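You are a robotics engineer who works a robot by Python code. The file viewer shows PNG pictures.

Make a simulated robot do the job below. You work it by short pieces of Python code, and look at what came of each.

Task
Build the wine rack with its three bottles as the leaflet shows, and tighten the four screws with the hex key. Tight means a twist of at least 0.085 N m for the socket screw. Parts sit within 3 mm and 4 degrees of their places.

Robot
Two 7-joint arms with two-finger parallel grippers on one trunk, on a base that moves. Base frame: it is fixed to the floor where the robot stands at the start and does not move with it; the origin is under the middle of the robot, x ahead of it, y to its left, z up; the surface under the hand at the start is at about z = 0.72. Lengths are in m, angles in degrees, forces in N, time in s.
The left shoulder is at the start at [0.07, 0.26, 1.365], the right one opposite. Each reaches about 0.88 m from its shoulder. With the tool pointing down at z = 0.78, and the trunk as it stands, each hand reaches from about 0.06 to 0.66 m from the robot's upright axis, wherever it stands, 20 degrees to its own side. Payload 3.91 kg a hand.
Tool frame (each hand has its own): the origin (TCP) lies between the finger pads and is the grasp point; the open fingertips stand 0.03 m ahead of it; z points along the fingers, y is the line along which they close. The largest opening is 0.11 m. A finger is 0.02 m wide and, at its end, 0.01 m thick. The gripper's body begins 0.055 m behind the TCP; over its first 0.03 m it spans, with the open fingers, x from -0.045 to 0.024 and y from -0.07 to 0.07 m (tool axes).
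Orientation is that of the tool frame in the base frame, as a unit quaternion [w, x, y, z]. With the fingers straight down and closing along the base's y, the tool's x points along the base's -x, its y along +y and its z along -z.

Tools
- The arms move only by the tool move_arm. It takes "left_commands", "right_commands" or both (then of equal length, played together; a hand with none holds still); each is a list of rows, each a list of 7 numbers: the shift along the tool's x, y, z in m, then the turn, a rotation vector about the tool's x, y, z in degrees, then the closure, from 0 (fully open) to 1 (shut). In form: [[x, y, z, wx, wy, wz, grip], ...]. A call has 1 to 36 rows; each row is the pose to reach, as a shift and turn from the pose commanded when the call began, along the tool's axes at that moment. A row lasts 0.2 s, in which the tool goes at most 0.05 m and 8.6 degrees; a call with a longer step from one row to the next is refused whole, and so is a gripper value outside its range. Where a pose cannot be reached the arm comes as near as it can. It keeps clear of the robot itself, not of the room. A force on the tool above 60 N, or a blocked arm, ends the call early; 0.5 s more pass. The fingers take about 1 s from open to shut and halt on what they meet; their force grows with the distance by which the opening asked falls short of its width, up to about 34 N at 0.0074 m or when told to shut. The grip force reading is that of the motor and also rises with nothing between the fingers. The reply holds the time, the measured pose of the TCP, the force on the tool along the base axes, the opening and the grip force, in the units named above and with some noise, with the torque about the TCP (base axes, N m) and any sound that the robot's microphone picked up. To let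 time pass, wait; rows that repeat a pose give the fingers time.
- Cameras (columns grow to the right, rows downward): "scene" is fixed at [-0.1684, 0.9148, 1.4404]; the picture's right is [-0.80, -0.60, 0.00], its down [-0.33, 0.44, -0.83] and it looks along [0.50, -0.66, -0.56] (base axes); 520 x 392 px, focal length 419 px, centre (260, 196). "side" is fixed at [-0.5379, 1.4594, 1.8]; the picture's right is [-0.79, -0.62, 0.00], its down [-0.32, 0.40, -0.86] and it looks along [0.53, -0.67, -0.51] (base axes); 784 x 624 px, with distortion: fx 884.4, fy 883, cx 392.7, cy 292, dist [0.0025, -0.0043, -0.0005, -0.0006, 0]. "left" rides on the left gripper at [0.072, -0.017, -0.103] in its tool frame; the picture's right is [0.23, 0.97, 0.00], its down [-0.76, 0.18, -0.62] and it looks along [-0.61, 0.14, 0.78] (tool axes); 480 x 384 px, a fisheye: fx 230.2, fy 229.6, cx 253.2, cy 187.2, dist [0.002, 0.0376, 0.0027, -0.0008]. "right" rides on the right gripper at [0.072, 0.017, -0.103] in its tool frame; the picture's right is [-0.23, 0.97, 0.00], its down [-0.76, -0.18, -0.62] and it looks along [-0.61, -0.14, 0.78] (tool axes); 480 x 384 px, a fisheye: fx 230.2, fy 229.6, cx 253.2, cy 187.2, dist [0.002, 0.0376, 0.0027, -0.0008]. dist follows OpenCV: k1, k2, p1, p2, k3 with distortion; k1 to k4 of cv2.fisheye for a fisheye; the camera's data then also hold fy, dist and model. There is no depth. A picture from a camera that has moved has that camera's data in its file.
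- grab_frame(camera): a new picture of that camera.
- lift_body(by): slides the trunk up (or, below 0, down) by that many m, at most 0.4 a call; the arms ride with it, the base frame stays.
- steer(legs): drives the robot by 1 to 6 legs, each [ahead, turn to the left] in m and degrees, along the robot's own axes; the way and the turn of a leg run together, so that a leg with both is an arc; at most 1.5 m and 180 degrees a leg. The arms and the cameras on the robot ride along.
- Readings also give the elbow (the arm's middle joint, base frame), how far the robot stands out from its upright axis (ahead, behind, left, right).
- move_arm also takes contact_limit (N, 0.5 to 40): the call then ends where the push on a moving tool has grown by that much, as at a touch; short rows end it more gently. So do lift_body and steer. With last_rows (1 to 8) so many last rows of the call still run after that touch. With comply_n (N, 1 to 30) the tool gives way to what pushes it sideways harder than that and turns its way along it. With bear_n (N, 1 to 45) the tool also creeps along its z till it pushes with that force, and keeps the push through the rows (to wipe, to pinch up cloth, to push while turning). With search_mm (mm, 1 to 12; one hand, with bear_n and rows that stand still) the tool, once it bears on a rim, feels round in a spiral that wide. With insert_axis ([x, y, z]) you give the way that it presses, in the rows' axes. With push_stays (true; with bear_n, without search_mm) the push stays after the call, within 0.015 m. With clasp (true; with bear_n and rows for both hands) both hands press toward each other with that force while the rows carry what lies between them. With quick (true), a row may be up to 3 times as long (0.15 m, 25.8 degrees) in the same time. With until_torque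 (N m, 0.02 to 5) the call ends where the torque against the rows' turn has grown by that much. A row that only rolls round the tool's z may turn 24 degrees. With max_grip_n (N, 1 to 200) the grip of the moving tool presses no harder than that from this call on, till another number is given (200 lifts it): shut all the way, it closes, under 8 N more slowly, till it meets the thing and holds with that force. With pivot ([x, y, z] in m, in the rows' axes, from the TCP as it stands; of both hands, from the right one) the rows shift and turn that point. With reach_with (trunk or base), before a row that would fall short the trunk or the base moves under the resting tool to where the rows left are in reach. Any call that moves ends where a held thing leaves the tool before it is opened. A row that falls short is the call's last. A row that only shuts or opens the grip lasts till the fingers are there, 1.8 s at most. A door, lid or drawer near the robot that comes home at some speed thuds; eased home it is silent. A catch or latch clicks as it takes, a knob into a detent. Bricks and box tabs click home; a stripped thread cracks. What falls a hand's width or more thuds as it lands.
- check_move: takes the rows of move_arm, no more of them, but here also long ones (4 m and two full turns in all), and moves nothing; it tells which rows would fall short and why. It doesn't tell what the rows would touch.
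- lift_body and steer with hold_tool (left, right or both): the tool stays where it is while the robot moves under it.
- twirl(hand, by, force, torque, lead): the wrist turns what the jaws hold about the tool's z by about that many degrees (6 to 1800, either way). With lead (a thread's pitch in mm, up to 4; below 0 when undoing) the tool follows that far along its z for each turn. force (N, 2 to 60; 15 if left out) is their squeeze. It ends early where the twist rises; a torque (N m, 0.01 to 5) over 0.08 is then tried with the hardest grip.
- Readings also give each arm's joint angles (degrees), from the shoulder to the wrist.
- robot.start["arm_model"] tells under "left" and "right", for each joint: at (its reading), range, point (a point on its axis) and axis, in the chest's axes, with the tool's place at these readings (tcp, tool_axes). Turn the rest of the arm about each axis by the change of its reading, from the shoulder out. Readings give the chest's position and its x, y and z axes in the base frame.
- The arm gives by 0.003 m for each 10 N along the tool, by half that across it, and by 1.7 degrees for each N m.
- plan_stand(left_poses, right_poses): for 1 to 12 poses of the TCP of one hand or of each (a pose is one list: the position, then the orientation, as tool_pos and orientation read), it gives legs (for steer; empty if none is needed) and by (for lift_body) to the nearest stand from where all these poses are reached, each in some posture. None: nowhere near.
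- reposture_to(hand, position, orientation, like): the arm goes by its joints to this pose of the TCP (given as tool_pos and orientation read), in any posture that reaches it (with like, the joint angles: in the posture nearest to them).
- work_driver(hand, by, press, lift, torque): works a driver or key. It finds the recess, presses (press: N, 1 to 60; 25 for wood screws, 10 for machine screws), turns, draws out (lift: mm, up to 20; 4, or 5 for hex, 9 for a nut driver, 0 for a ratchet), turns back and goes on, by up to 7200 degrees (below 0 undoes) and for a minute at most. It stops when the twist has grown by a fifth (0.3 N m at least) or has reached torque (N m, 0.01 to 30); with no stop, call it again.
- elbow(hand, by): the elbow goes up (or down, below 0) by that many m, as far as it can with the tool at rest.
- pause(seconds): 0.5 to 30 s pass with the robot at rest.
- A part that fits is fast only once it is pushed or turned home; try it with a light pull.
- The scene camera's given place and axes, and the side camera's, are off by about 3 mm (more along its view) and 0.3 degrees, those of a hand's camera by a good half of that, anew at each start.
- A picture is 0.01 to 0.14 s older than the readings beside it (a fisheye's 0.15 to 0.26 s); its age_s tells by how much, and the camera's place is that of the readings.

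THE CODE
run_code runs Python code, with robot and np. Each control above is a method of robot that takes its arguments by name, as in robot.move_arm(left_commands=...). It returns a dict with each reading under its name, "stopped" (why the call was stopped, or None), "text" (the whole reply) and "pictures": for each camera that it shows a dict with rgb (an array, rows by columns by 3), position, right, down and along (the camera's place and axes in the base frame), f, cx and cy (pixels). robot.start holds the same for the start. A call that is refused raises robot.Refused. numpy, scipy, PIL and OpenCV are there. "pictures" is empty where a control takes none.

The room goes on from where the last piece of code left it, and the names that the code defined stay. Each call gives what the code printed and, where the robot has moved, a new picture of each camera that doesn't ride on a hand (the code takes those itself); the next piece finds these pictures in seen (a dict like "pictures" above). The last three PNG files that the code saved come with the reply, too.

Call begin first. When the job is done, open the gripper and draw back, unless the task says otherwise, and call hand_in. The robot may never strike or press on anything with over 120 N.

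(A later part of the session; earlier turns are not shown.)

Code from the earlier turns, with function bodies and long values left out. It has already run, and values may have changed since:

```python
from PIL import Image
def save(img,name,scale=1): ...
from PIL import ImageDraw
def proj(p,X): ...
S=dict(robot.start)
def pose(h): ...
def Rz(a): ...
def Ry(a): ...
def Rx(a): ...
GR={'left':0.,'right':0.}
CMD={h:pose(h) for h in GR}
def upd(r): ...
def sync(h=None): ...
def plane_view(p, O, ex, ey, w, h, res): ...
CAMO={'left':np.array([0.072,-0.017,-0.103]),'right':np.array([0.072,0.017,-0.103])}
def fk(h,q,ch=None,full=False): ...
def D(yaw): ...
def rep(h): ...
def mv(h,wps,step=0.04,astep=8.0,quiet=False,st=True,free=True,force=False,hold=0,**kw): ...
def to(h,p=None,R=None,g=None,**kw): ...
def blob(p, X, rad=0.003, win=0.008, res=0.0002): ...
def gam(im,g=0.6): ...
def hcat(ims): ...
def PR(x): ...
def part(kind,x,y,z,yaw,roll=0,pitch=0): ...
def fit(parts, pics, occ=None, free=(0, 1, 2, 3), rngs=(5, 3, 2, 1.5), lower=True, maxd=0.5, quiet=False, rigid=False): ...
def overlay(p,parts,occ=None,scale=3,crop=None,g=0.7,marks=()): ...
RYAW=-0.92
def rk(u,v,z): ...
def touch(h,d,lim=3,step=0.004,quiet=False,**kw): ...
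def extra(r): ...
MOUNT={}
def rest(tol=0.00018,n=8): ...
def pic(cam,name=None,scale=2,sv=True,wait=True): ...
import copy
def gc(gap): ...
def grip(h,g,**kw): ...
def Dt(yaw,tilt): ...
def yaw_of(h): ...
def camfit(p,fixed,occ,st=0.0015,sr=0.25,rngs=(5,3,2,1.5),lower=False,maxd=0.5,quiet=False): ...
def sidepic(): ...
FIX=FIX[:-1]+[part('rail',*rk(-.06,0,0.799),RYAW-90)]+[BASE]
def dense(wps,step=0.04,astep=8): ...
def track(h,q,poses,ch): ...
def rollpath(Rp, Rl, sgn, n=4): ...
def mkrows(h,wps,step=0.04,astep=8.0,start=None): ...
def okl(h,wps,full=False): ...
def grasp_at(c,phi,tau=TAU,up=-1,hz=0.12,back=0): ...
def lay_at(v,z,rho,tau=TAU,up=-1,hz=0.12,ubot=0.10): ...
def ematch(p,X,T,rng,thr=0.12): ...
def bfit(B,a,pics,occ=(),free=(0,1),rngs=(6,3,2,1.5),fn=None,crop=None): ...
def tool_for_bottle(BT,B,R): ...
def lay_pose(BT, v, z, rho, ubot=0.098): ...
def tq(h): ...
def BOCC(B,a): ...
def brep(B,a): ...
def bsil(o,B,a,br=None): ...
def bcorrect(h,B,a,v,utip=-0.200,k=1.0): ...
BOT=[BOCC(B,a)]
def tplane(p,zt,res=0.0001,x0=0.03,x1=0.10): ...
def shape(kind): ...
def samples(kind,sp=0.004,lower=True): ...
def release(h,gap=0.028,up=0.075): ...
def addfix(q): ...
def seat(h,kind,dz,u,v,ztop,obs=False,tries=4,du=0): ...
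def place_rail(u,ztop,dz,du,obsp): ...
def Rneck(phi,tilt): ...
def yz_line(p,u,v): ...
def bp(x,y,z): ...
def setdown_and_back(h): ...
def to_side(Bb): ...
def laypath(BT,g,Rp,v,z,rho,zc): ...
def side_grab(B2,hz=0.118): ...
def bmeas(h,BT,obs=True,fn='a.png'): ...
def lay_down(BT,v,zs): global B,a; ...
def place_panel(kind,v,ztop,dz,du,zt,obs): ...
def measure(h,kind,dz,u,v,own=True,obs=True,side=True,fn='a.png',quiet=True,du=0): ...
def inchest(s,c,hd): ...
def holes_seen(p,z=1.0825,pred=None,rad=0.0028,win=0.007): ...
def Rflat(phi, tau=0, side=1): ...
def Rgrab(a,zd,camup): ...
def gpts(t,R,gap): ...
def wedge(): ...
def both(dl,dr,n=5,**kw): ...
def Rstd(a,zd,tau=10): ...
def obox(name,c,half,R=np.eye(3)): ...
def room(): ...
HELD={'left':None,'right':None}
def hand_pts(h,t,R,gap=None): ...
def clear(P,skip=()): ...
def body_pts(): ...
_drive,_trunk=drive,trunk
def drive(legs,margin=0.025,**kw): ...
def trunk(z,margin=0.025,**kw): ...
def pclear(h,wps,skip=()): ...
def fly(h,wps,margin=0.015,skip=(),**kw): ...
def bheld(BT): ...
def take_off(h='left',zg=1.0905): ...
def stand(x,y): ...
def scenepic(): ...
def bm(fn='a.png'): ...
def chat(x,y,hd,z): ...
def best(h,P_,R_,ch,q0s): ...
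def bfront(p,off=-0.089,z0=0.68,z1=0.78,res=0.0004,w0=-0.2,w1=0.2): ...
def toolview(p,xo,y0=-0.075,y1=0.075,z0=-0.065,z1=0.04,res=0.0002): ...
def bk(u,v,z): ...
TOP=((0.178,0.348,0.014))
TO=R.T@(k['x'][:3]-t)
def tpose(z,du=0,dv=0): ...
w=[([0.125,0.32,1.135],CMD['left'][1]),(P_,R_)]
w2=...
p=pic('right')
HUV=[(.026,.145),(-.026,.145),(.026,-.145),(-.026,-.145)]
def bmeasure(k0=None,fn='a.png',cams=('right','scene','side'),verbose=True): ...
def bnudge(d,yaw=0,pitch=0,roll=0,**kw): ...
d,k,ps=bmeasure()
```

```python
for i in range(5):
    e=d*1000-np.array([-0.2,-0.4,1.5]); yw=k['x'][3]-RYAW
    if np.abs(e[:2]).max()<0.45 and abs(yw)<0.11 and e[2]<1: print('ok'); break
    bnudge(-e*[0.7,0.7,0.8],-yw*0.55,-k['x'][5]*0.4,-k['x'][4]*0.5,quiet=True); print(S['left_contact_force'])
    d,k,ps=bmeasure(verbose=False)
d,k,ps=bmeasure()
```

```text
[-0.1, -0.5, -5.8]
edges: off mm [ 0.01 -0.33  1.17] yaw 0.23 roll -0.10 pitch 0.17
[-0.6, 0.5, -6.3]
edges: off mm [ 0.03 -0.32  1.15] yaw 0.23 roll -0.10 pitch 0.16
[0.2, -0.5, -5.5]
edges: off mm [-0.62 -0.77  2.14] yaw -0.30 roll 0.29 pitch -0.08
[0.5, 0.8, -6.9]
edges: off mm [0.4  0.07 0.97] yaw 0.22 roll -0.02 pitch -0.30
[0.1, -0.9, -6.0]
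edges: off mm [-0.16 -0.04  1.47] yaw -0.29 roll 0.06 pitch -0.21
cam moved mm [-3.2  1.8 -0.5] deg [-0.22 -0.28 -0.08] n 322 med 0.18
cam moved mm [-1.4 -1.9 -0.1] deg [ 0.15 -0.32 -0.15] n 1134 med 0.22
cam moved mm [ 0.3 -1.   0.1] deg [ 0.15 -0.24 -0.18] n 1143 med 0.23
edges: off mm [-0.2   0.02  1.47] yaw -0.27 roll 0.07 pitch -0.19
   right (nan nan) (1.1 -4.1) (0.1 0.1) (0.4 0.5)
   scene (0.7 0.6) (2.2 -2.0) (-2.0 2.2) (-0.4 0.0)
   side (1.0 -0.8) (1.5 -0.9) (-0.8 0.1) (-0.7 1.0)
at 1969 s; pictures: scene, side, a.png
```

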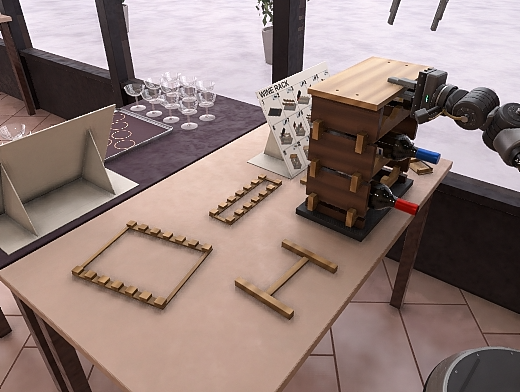

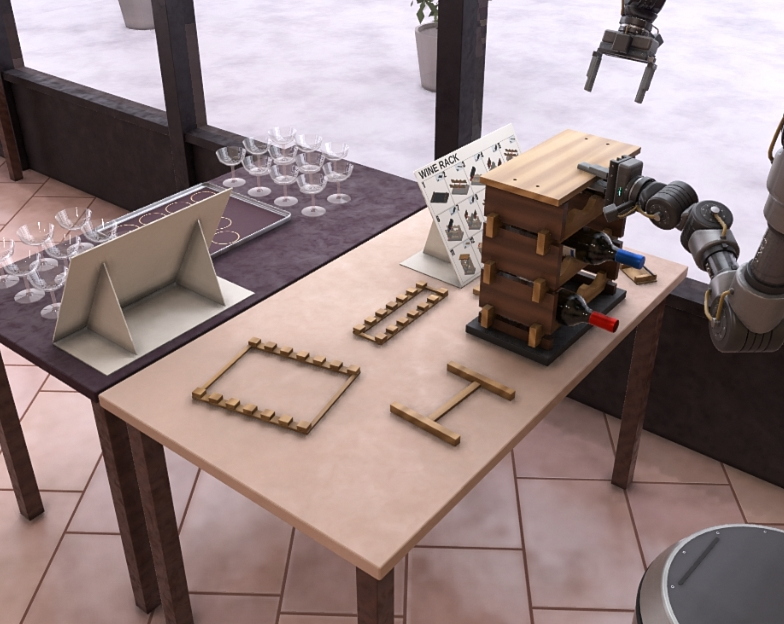

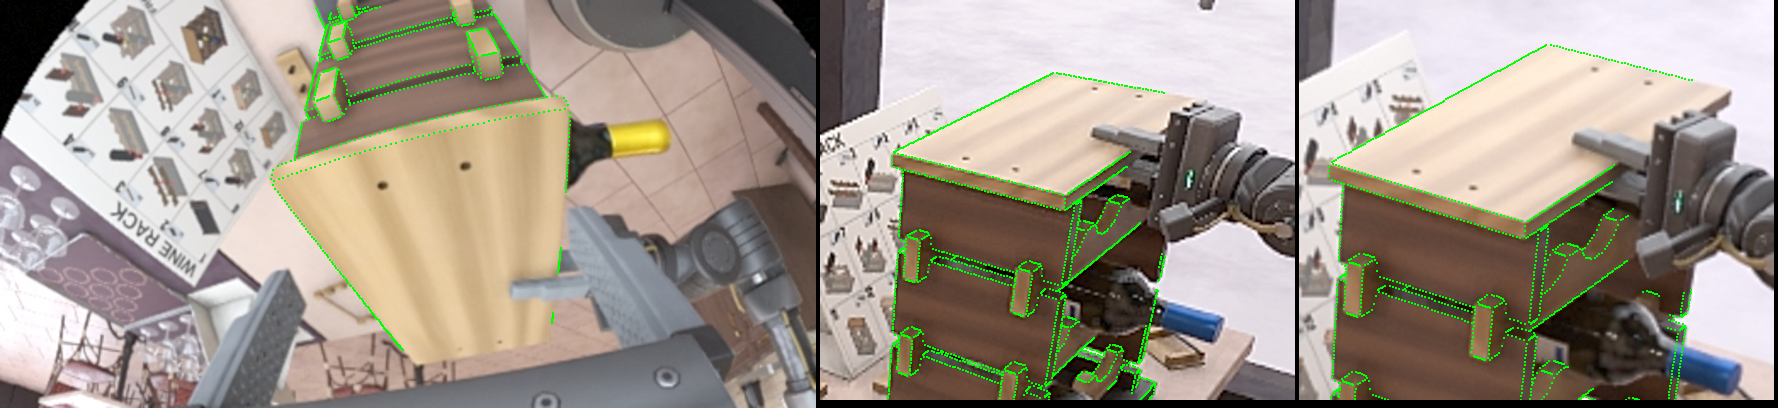

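```python
bnudge([0,0,1.0],-0.6,quiet=True); d,k,ps=bmeasure(verbose=False,fn=None)
bnudge([0,0,0],0.45,quiet=True); d,k,ps=bmeasure(verbose=False,fn=None)
for i in range(4):
    yw=k['x'][3]-RYAW
    if yw>-0.1: break
    bnudge([0,0,0],max(0.08,-yw*0.7),quiet=True); d,k,ps=bmeasure(verbose=False,fn=None)
```

```text
edges: off mm [ 0.58 -0.63  2.26] yaw -0.81 roll 0.17 pitch -0.09
edges: off mm [ 0.67 -0.34  1.64] yaw -0.26 roll -0.06 pitch -0.12
edges: off mm [ 0.73 -0.35  1.6 ] yaw -0.26 roll -0.07 pitch -0.13
edges: off mm [ 0.79 -0.78  2.31] yaw 0.24 roll 0.02 pitch -0.04
at 1982 s; pictures: scene, side
```

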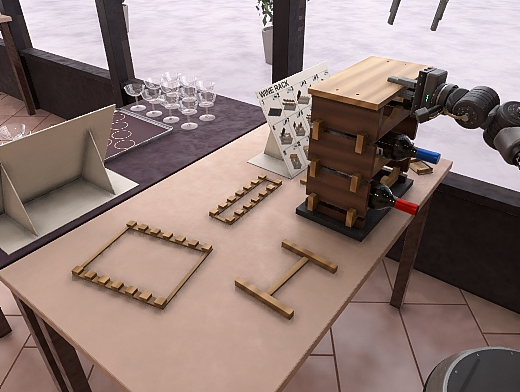

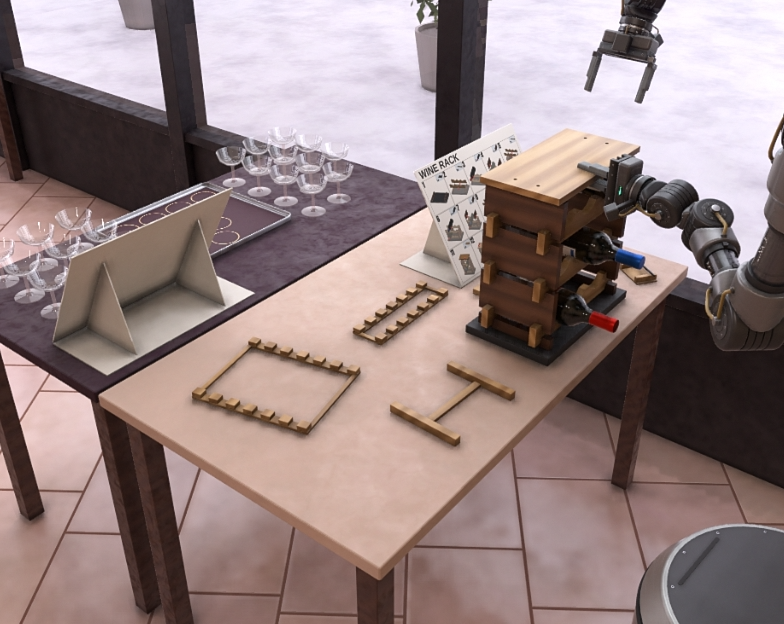

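```python
bnudge([-0.8,0.3,3.0],-0.2,quiet=True); d,k,ps=bmeasure(verbose=False,fn=None); print(S['left_joint angles'],S['left_orientation'])
r=upd(robot.elbow(hand='left',by=0.02)); print(extra(r)); rest(); d,k,ps=bmeasure(verbose=False,fn=None); print(S['left_joint angles'],S['left_orientation'],S['left_elbow'])
```

```text
edges: off mm [ 0.18 -0.73  4.56] yaw 0.22 roll 0.00 pitch 0.00
[7.0, -6.4, -44.0, 103.5, 41.2, -18.2, -104.7] [0.542, 0.546, 0.452, 0.45]
[]
edges: off mm [-0.06 -1.08  4.58] yaw -0.28 roll 0.05 pitch 0.12
[19.7, 3.7, -64.9, 101.6, 61.3, -25.6, -94.8] [0.544, 0.549, 0.45, 0.447] [-0.1616, 0.1803, 1.0278]
at 1989 s; pictures: scene, side
```

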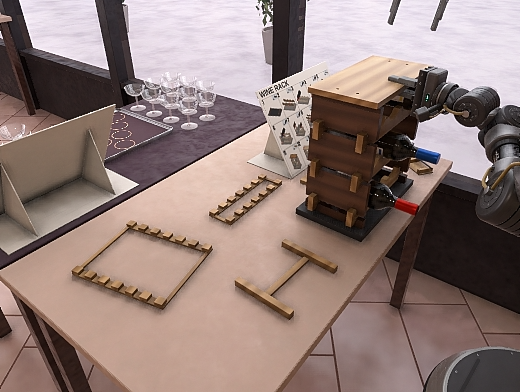

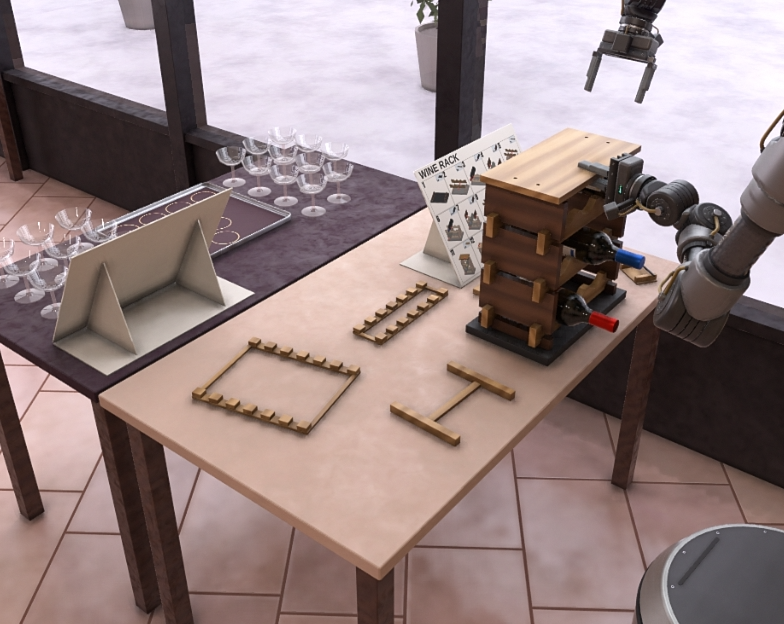

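```python
print(S['robot x, y, heading'])
_drive([[0,0.27]]); d,k,ps=bmeasure(verbose=False,fn=None); rep('left')
```

```text
[-0.395, -0.0564, -5.3]
base [-0.395, -0.0564, -5.2] chest [-0.3923, -0.056, 1.3799] None []
edges: off mm [-0.01  1.1   4.55] yaw -0.07 roll 0.05 pitch 0.12
l [ 0.169  -0.0858  1.0948] rpy [  89.48    0.01 -100.96] F [0.2, -0.9, -6.0] T [0.11, 0.45, 0.02] gap 0.0138 gf 33.8 q [20, 4, -65, 102, 61, -26, -95]
at 1993 s; pictures: scene, side
```

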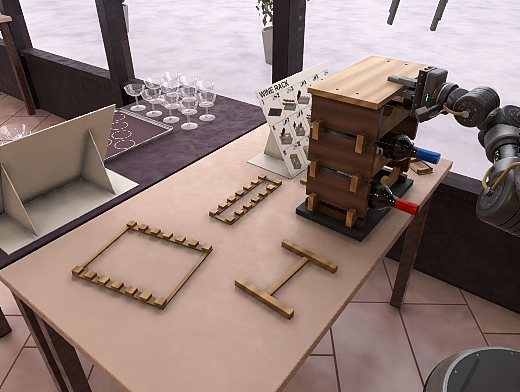

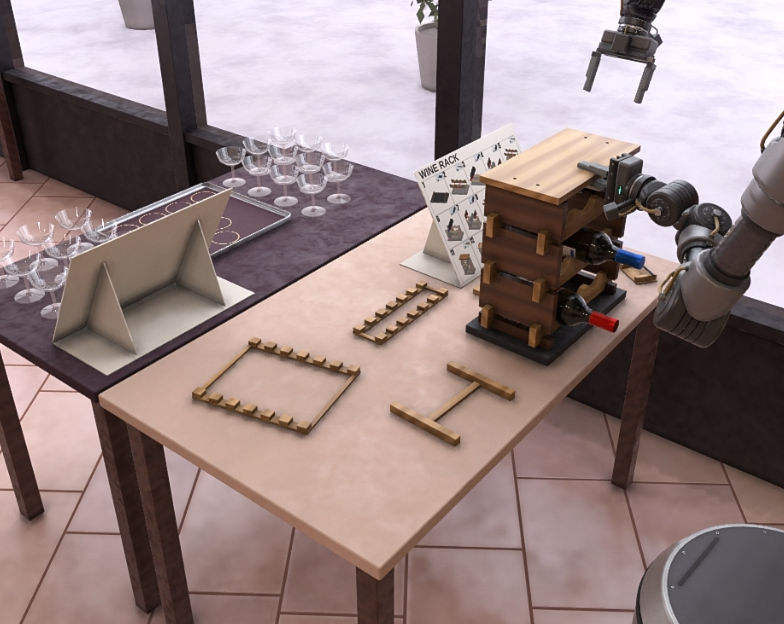

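```python
for i in range(4):
    e=d*1000-np.array([-0.1,-0.35,1.3]); yw=k['x'][3]-RYAW
    if np.abs(e[:2]).max()<0.35 and abs(yw)<0.12 and e[2]<1: print('ok'); break
    bnudge(-e*[0.8,0.8,0.9],quiet=True); print(S['left_contact_force'])
    d,k,ps=bmeasure(verbose=False,fn=None)
```

```text
[0.0, -0.7, -6.6]
edges: off mm [-0.02  0.35  1.42] yaw -0.05 roll 0.06 pitch 0.12
[-0.3, -0.1, -5.0]
edges: off mm [-0.5  -0.27  0.57] yaw -0.04 roll -0.01 pitch 0.06
[0.1, 0.4, -5.8]
edges: off mm [-0.5  -0.26  0.59] yaw -0.03 roll -0.01 pitch 0.07
[0.3, 0.1, -6.5]
edges: off mm [-0.2  -0.37  2.17] yaw -0.06 roll 0.06 pitch 0.09
at 2006 s; pictures: scene, side
```

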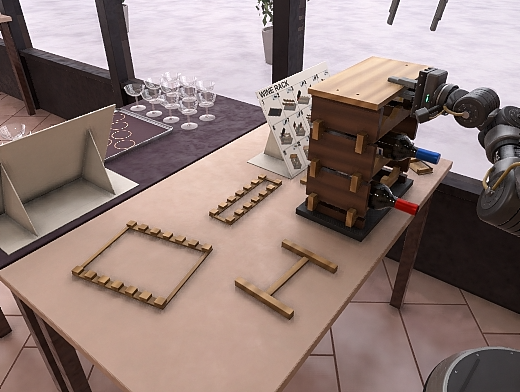

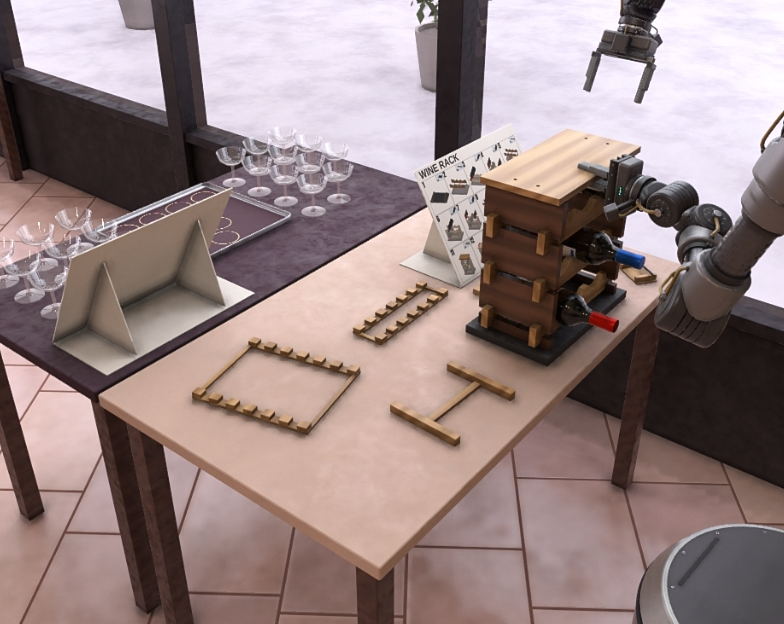

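```python
r=upd(robot.lift_body(by=-0.003)); print(r['stopped'],extra(r)); rest(); sync(); rep('left'); tq('left')
d,k,ps=bmeasure()
```

```text
None []
l [ 0.1684 -0.0872  1.0901] rpy [  89.82    0.04 -101.07] F [0.2, 0.5, -4.9] T [0.04, 0.22, 0.0] gap 0.0138 gf 33.7 q [20, 3, -65, 101, 61, -25, -94] 
   torque in tool axes [ 0.22 -0.   -0.  ] force [ 0.5 -4.9  0.1]
cam moved mm [-3.1  1.9 -0.5] deg [-0.2  -0.3  -0.01] n 319 med 0.17
cam moved mm [-1.  -1.7  0.2] deg [ 0.15 -0.29 -0.15] n 1135 med 0.22
cam moved mm [ 0.3 -1.1  0.5] deg [ 0.14 -0.21 -0.16] n 1157 med 0.22
edges: off mm [ 0.   -0.43 -0.11] yaw -0.02 roll -0.09 pitch -0.28
   right (nan nan) (nan nan) (0.9 -0.4) (1.2 -0.0)
   scene (-0.4 0.3) (2.1 -2.7) (0.3 -0.9) (2.8 -3.0)
   side (0.8 -1.3) (0.8 -1.4) (0.6 -0.1) (0.7 -0.3)
at 2009 s; pictures: scene, side, a.png
```

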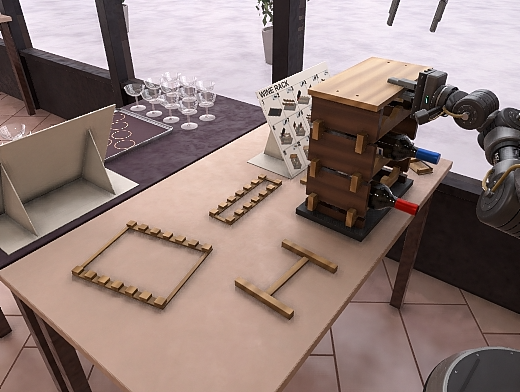

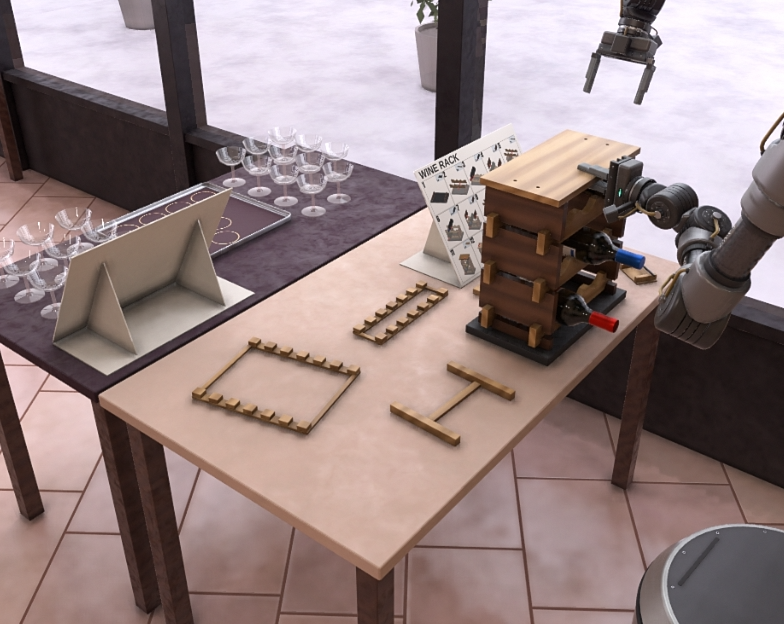

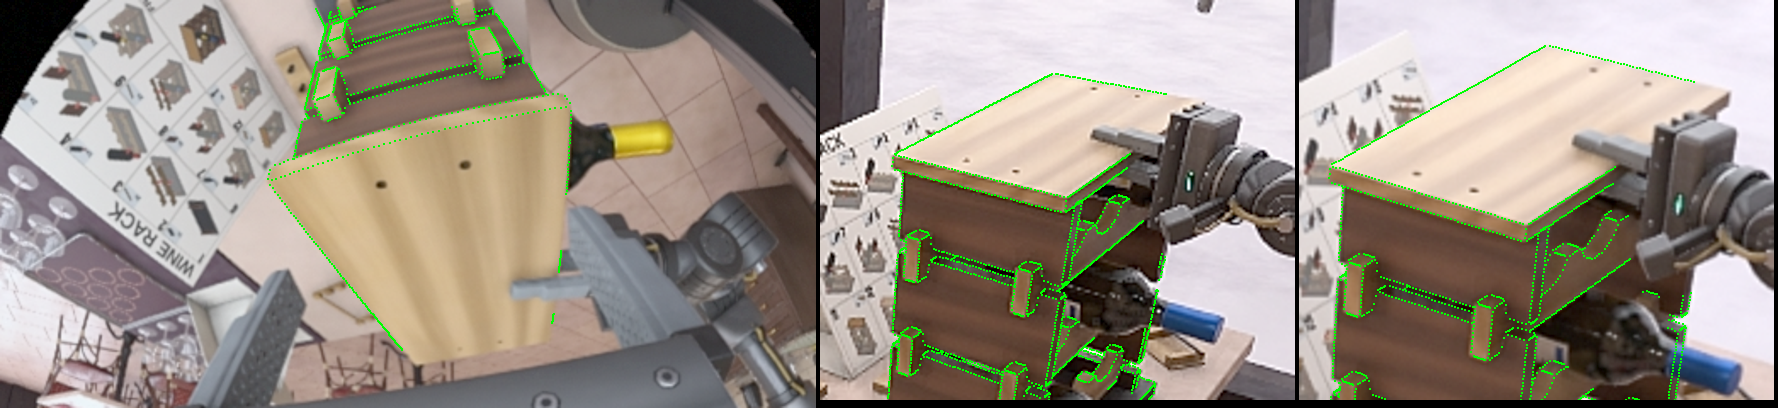

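```python
KT=copy.deepcopy(k); RTOP=1.097
print(CAMO, MOUNT['right'][0])
def overhole(h,i,hz,yaw,tilt=0):
    R=Dt(yaw,tilt); X=rk(*HUV[i],1.0965+hz); return X-R@MOUNT[h][0],R
P2,R2=overhole('right',3,0.06,-90.9)
w=[([0.22,-0.36,1.20],D(-230),1),([0.21,-0.36,1.18],D(-160),1),(P2+[0,-0.01,0.10],R2,1),(P2,R2,1)]
print(P2,pclear('right',w),okl('right',w))
```

```text
{'left': array([ 0.072, -0.017, -0.103]), 'right': array([ 0.072,  0.017, -0.103])} [ 0.0723  0.0172 -0.1035]
[ 0.1946 -0.3205  1.053 ] (0.022, 'rack') 27 rows: every row is in reach
at 2009 s; pictures: scene, side
```

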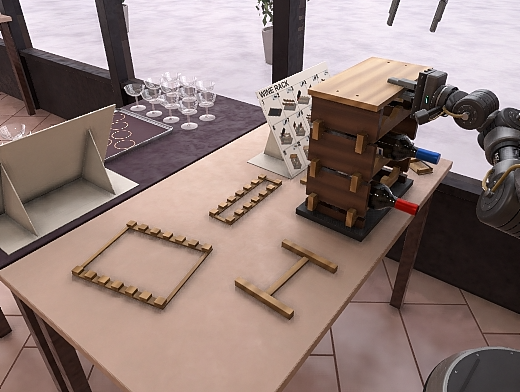

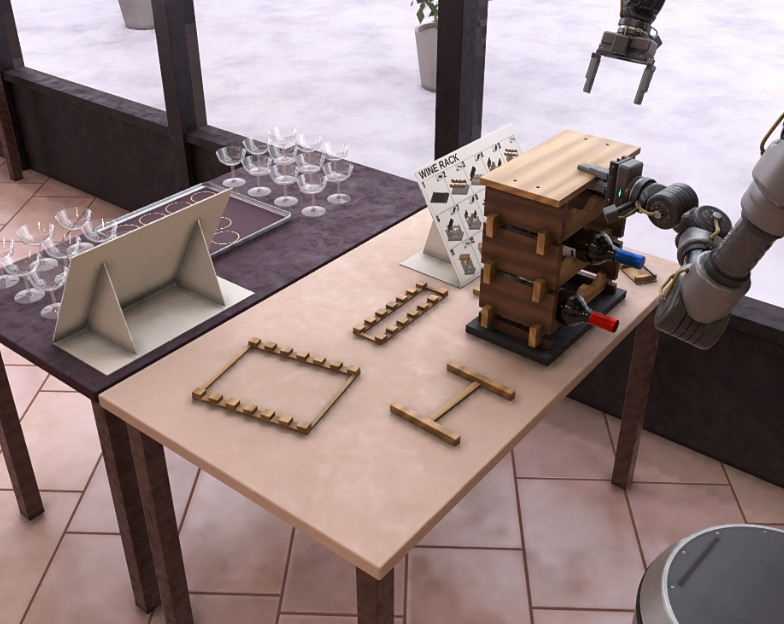

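```python
r=upd(robot.lift_body(by=-0.001)); rest(); sync(); tq('left')
grip('left',gc(0.026)); HELD['left']=None
d,k,ps=bmeasure(verbose=False,fn=None); KT=copy.deepcopy(k)
fly('right',w[:3]); sync('right'); mv('right',[(P2,R2)],step=0.012,contact_limit=3)
def holeview(p,i,z=1.0965,w=0.008,res=0.00004,g=0.5):
    X=rk(*HUV[i],z); M=Rz(RYAW); im=gam(Image.fromarray(plane_view(p,X+M@[w,w,0],M@[0,-1,0],M@[-1,0,0],2*w,2*w,res)),g); dd=ImageDraw.Draw(im)
    c=M.T@(p['position']-X); n=im.width; cx,cy=(w-c[1])/res,(w-c[0])/res
    dd.line([(cx-8,cy),(cx+8,cy)],fill=(255,0,0)); dd.line([(cx,cy-8),(cx,cy+8)],fill=(255,0,0)); dd.line([(0,n/2),(15,n/2)],fill=(0,255,0)); dd.line([(n/2,0),(n/2,15)],fill=(0,255,0)); return im
p=pic('right'); hcat([Image.fromarray(p['rgb'][:240]).resize((800,400),Image.BICUBIC),holeview(p,3)]).save('a.png')
```

```text
torque in tool axes [0.16 0.04 0.06] force [-1.  -3.9 -0.3]
l [ 0.17   -0.0874  1.0889] rpy [  89.36    0.11 -100.96] F [0.2, 0.2, 0.2] T [0.01, 0.01, 0.03] gap 0.0258 gf 0.1 q [20, 3, -65, 101, 61, -25, -94] 
edges: off mm [-0.15 -0.44 -0.47] yaw -0.04 roll -0.08 pitch -0.45
r [ 0.1932 -0.3319  1.1527] rpy [  0.08  -0.08 -90.81] F [0.5, 0.3, 0.5] T [0.02, -0.01, 0.04] gap 0.0001 gf 26.5 q [112, 19, -127, 81, -64, 24, -122] 
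r [ 0.1947 -0.3212  1.0527] rpy [  0.08  -0.08 -90.81] F [0.1, 0.3, -0.2] T [-0.01, 0.02, -0.03] gap 0.0001 gf 26.3 q [100, 17, -127, 77, -59, 16, -123]
at 2028 s; pictures: scene, side, a.png
```

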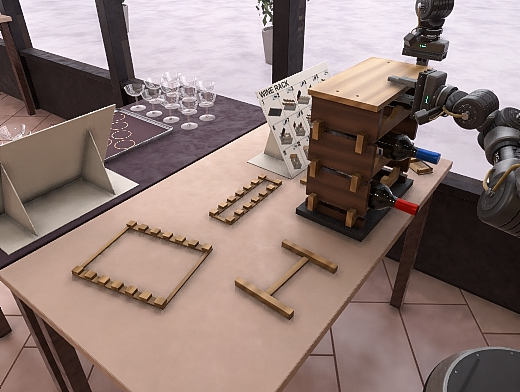

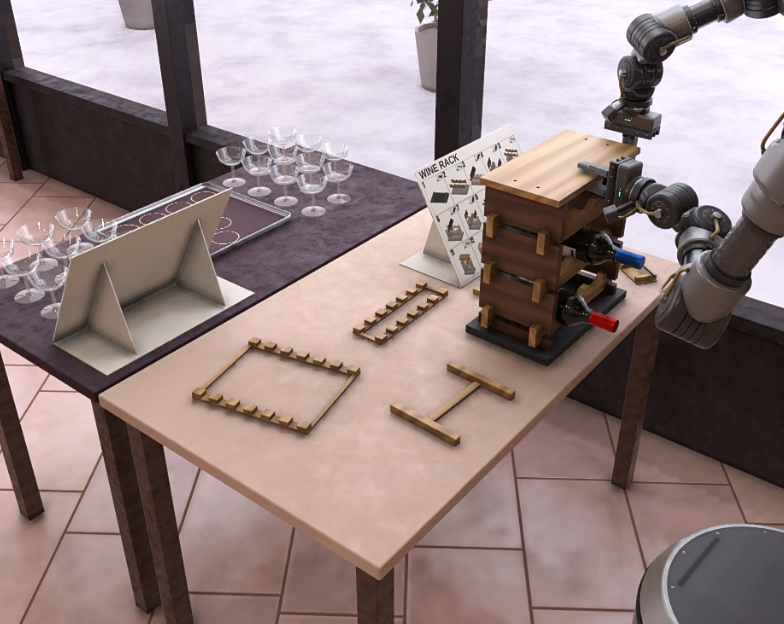

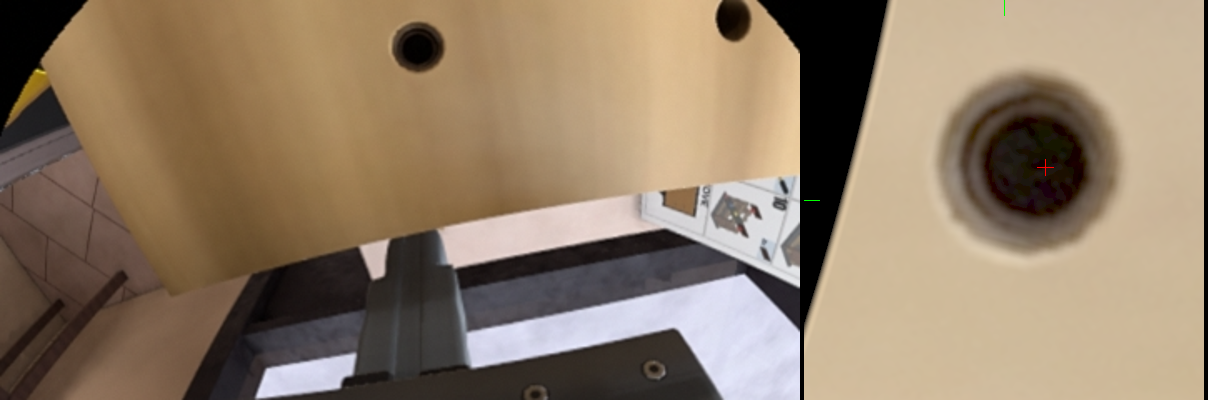

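```python
ims=[holeview(p,3)]
P2,R2=overhole('right',2,0.06,-90.9); mv('right',[(P2+[0,0,0],R2)],step=0.012,contact_limit=3); p2=pic('right'); ims.append(holeview(p2,2)); hcat(ims).save('a.png')
t,R=CMD['right']; mv('right',[(t+[0,-0.04,0.03],R),(t+[-0.05,-0.09,0.10],R)],quiet=True)
t,R=CMD['left']; st=touch('left',-R[:,2]*0.075,lim=2.5,step=0.006)
d,k,ps=bmeasure(KT,cams=('scene','side'),verbose=False,fn=None)
```

```text
r [ 0.2455 -0.3212  1.0522] rpy [  0.08  -0.08 -90.81] F [0.3, -0.4, -0.3] T [-0.02, -0.01, -0.06] gap 0.0001 gf 26.8 q [96, 10, -126, 56, -63, 24, -134] 
touch [ 0.0958 -0.0726  1.0896] [0.2, 0.4, 1.0] -> l [ 0.0962 -0.0726  1.0892] rpy [  89.24    0.1  -101.07] F [0.5, -0.4, -0.2] T [-0.03, 0.02, -0.01] gap 0.0258 gf 0.0 q [12, 5, -69, 112, 68, -21, -105] 
edges: off mm [-1.48  3.    0.92] yaw 0.06 roll -0.01 pitch -0.43
at 2040 s; pictures: scene, side, a.png
```

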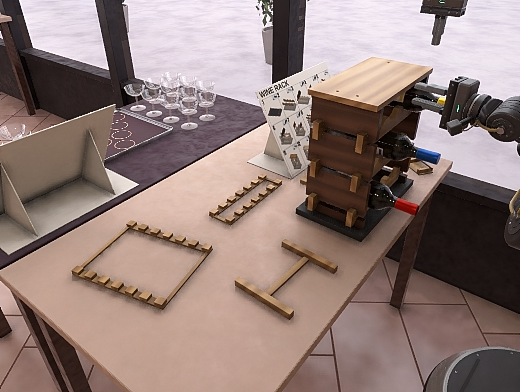

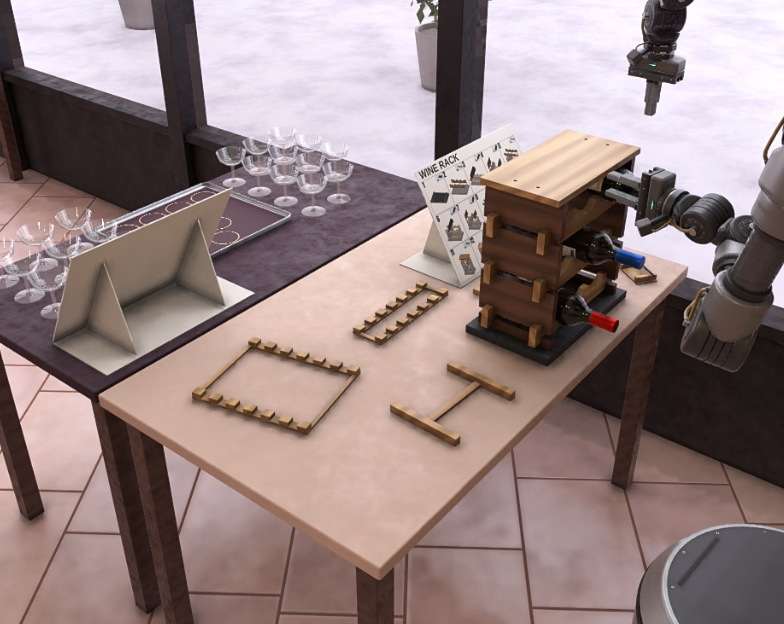

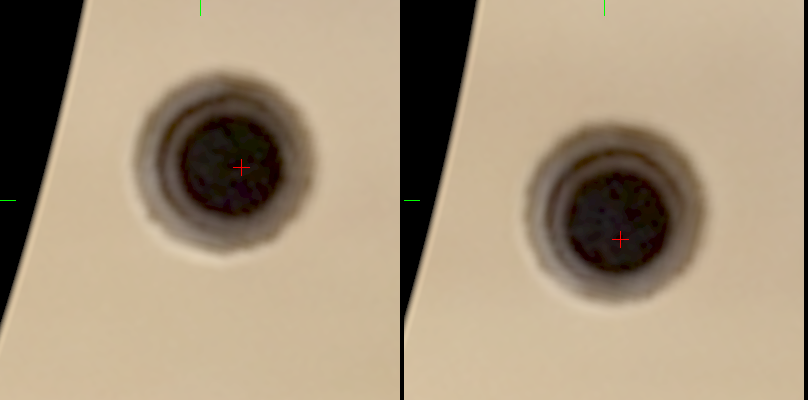

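```python
addfix(part(TOP,*rk(0,-0.0004,1.0965),RYAW))
w=[([0.07,0.0,1.12],Rflat(-11,10,1),1),([0.12,0.14,1.16],Rflat(-11,50,1),1),([0.18,0.17,1.16],D(-110),1)]
print(pclear('left',w),okl('left',w)); fly('left',w)
P2,R2=overhole('left',1,0.06,-270.9)
w=[([0.2,0.17,1.16],D(-190)),(P2+[0,0.01,0.10],R2)]
print(pclear('left',w+[(P2,R2)]),okl('left',w+[(P2,R2)])); fly('left',w); sync('left')
ims=[]
for i in(1,0):
    P2,R2=overhole('left',i,0.06,-270.9); mv('left',[(P2,R2)],step=0.012,contact_limit=3); p=pic('left'); ims.append(holeview(p,i))
hcat(ims).save('a.png')
t,R=CMD['left']; mv('left',[(t+[0,0.04,0.03],R),(t+[0,0.06,0.11],R)],quiet=True)
```

```text
(0.013, 'rack') 12 rows: left hand would fall short: row 4, 5, 6, 7, 8, 9, 10, 11, 12 (row 4: the arm would meet the robot's body; short by 0.021 m and 5.0 degrees; another posture of the arm reaches the last pose; with reach
Traceback (most recent call last):
  File "code168", line 3, in <module>
    print(pclear('left',w),okl('left',w)); fly('left',w)
                                           ~~~^^^^^^^^^^
  File "code114", line 54, in fly
    if c[0]<margin: raise RuntimeError('NOT MOVED, clearance %s'%(c,))
                    ^^^^^^^^^^^^^^^^^^^^^^^^^^^^^^^^^^^^^^^^^^^^^^^^^^
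RuntimeError: NOT MOVED, clearance (0.013, 'rack')
at 2040 s; pictures: scene, side
```

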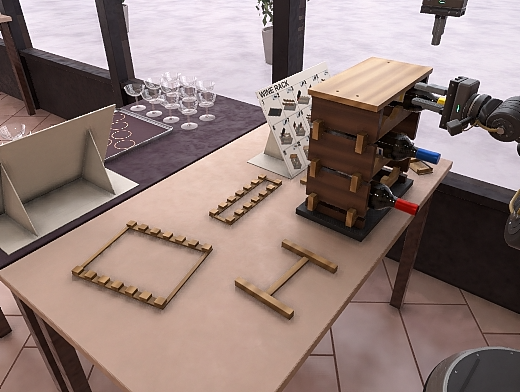

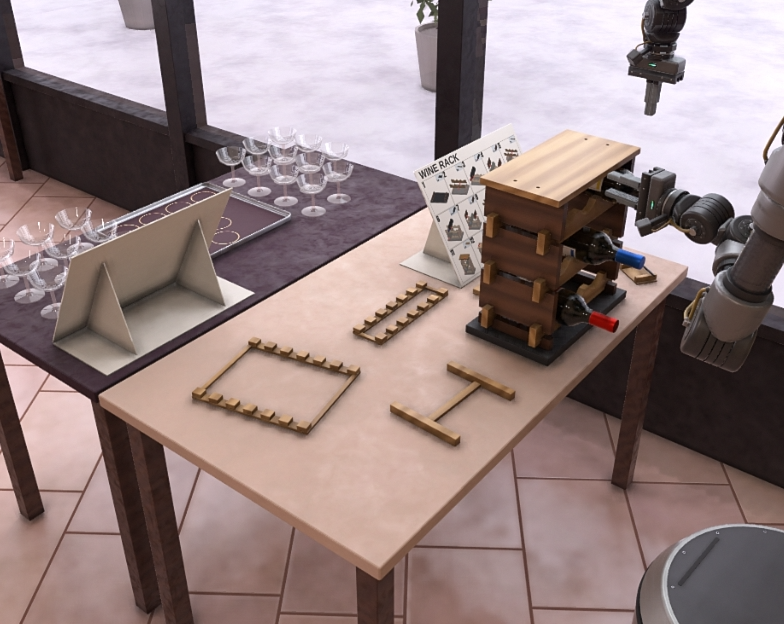

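```python
w=[([0.075,-0.03,1.085],Rflat(-11,0,1),1),([0.08,0.16,1.02],Rflat(-11,5,1),1),([0.2,0.26,0.98],Rflat(-11,45,1),1),([0.22,0.24,1.05],D(-110),1)]
print(pclear('left',w),okl('left',w)); fly('left',w,margin=0.01)
P2,R2=overhole('left',1,0.06,-270.9)
w=[([0.22,0.22,1.12],D(-190)),(P2+[0,0.01,0.10],R2)]
print(pclear('left',w+[(P2,R2)]),okl('left',w+[(P2,R2)])); fly('left',w); sync('left')
ims=[]
for i in(1,0):
    P2,R2=overhole('left',i,0.06,-270.9); mv('left',[(P2,R2)],step=0.012,contact_limit=3); p=pic('left'); ims.append(holeview(p,i))
hcat(ims).save('a.png')
t,R=CMD['left']; mv('left',[(t+[0,0.04,0.03],R),(t+[0,0.06,0.11],R)],quiet=True)
```

```text
(0.014, 'rack') 17 rows: every row is in reach
l [0.2197 0.2387 1.0495] rpy [   0.38    0.15 -110.11] F [-0.4, 0.2, -0.2] T [0.01, 0.02, 0.03] gap 0.0 gf 26.3 q [85, 38, -92, 76, -84, -3, 23] 
(0.022, 'rack') 23 rows: every row is in reach
l [0.2016 0.125  1.1527] rpy [-0.16  0.16 89.19] F [0.2, 0.3, 0.3] T [-0.02, 0.0, -0.02] gap 0.0 gf 26.3 q [114, 23, -125, 91, -64, 21, -110] 
l [0.2002 0.1151 1.0551] rpy [-0.16  0.16 89.19] F [0.2, 0.1, 0.0] T [-0.01, -0.05, 0.01] gap 0.0 gf 26.5 q [102, 21, -125, 87, -60, 12, -110] 
l [0.2547 0.1139 1.0516] rpy [-0.16  0.16 89.19] F [0.7, 0.1, 0.8] T [0.0, -0.01, -0.01] gap 0.0 gf 26.1 q [100, 16, -128, 70, -59, 20, -119]
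at 2066 s; pictures: scene, side, a.png
```

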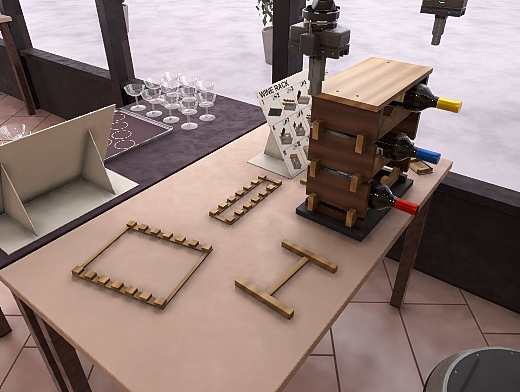

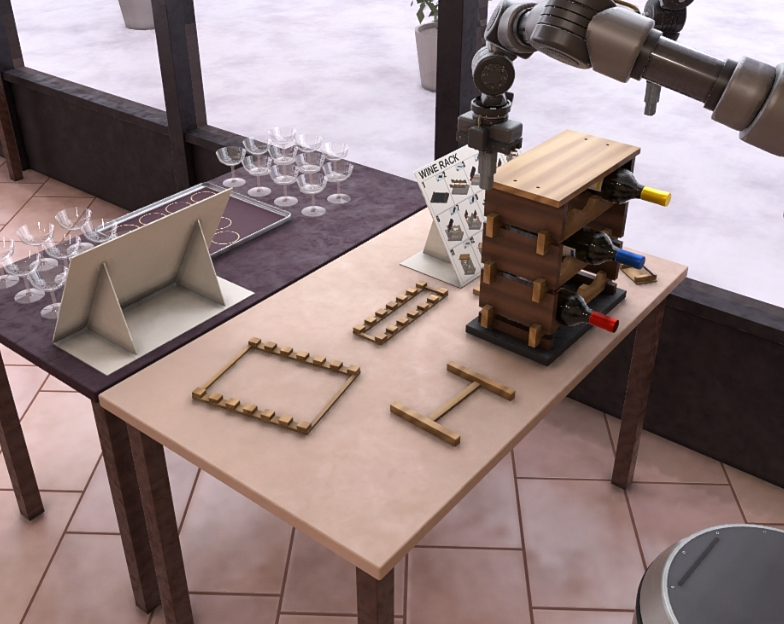

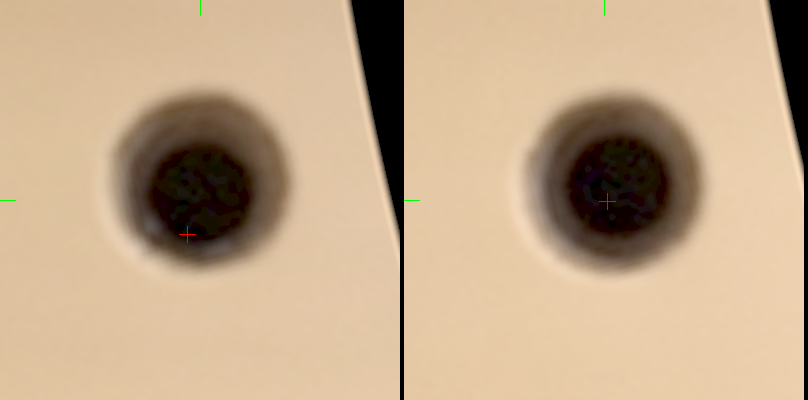

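```python
for h in GR:
    t,R,J,A=fk(h,S[h+'_joint angles'],full=True); print(h,t,pose(h)[0]); print(np.c_[J,A].round(3)); print(S[h+'_elbow'])
s=sidepic(); im=Image.fromarray(s['rgb']).resize((1568,1248),Image.BICUBIC); dd=ImageDraw.Draw(im)
t,R,J,A=fk('left',S['left_joint angles'],full=True)
for X in list(J)+[t]:
    u,v=proj(s,X)*2; dd.ellipse([u-4,v-4,u+4,v+4],fill=(255,0,0))
    r=0.055*884/np.linalg.norm(X-s['position'])*2; dd.ellipse([u-r,v-r,u+r,v+r],outline=(0,255,0))
im.crop((760,0,1568,600)).save('a.png')
p=pic('left'); save(p['rgb'],'b.png',2)
```

```text
left [0.255  0.1743 1.1607] [0.2542 0.1731 1.1609]
[[-0.307  0.126  1.374 -0.086 -0.996 -0.   ]
 [-0.3    0.198  1.374 -0.346  0.03   0.938]
 [-0.199  0.234  1.41  -0.893 -0.318 -0.319]
 [ 0.051  0.294  1.482  0.118  0.518 -0.847]
 [ 0.229  0.154  1.421 -0.735 -0.528 -0.425]
 [ 0.255  0.173  1.351 -0.585  0.811  0.005]
 [ 0.255  0.174  1.296  0.002 -0.004  1.   ]]
[0.0474, 0.2947, 1.4819]
right [ 0.1954 -0.4123  1.1521] [ 0.1947 -0.4129  1.1513]
[[-0.339 -0.248  1.374 -0.086 -0.996 -0.   ]
 [-0.345 -0.32   1.374  0.337 -0.029 -0.941]
 [-0.255 -0.379  1.408  0.799 -0.52   0.303]
 [-0.024 -0.496  1.476  0.003  0.506  0.862]
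 [ 0.175 -0.391  1.413  0.631 -0.67   0.391]
 [ 0.196 -0.413  1.342  0.729  0.685 -0.001]
 [ 0.196 -0.413  1.287 -0.004  0.003 -1.   ]]
[-0.0269, -0.4967, 1.4774]
at 2067 s; pictures: scene, side, a.png, b.png
```

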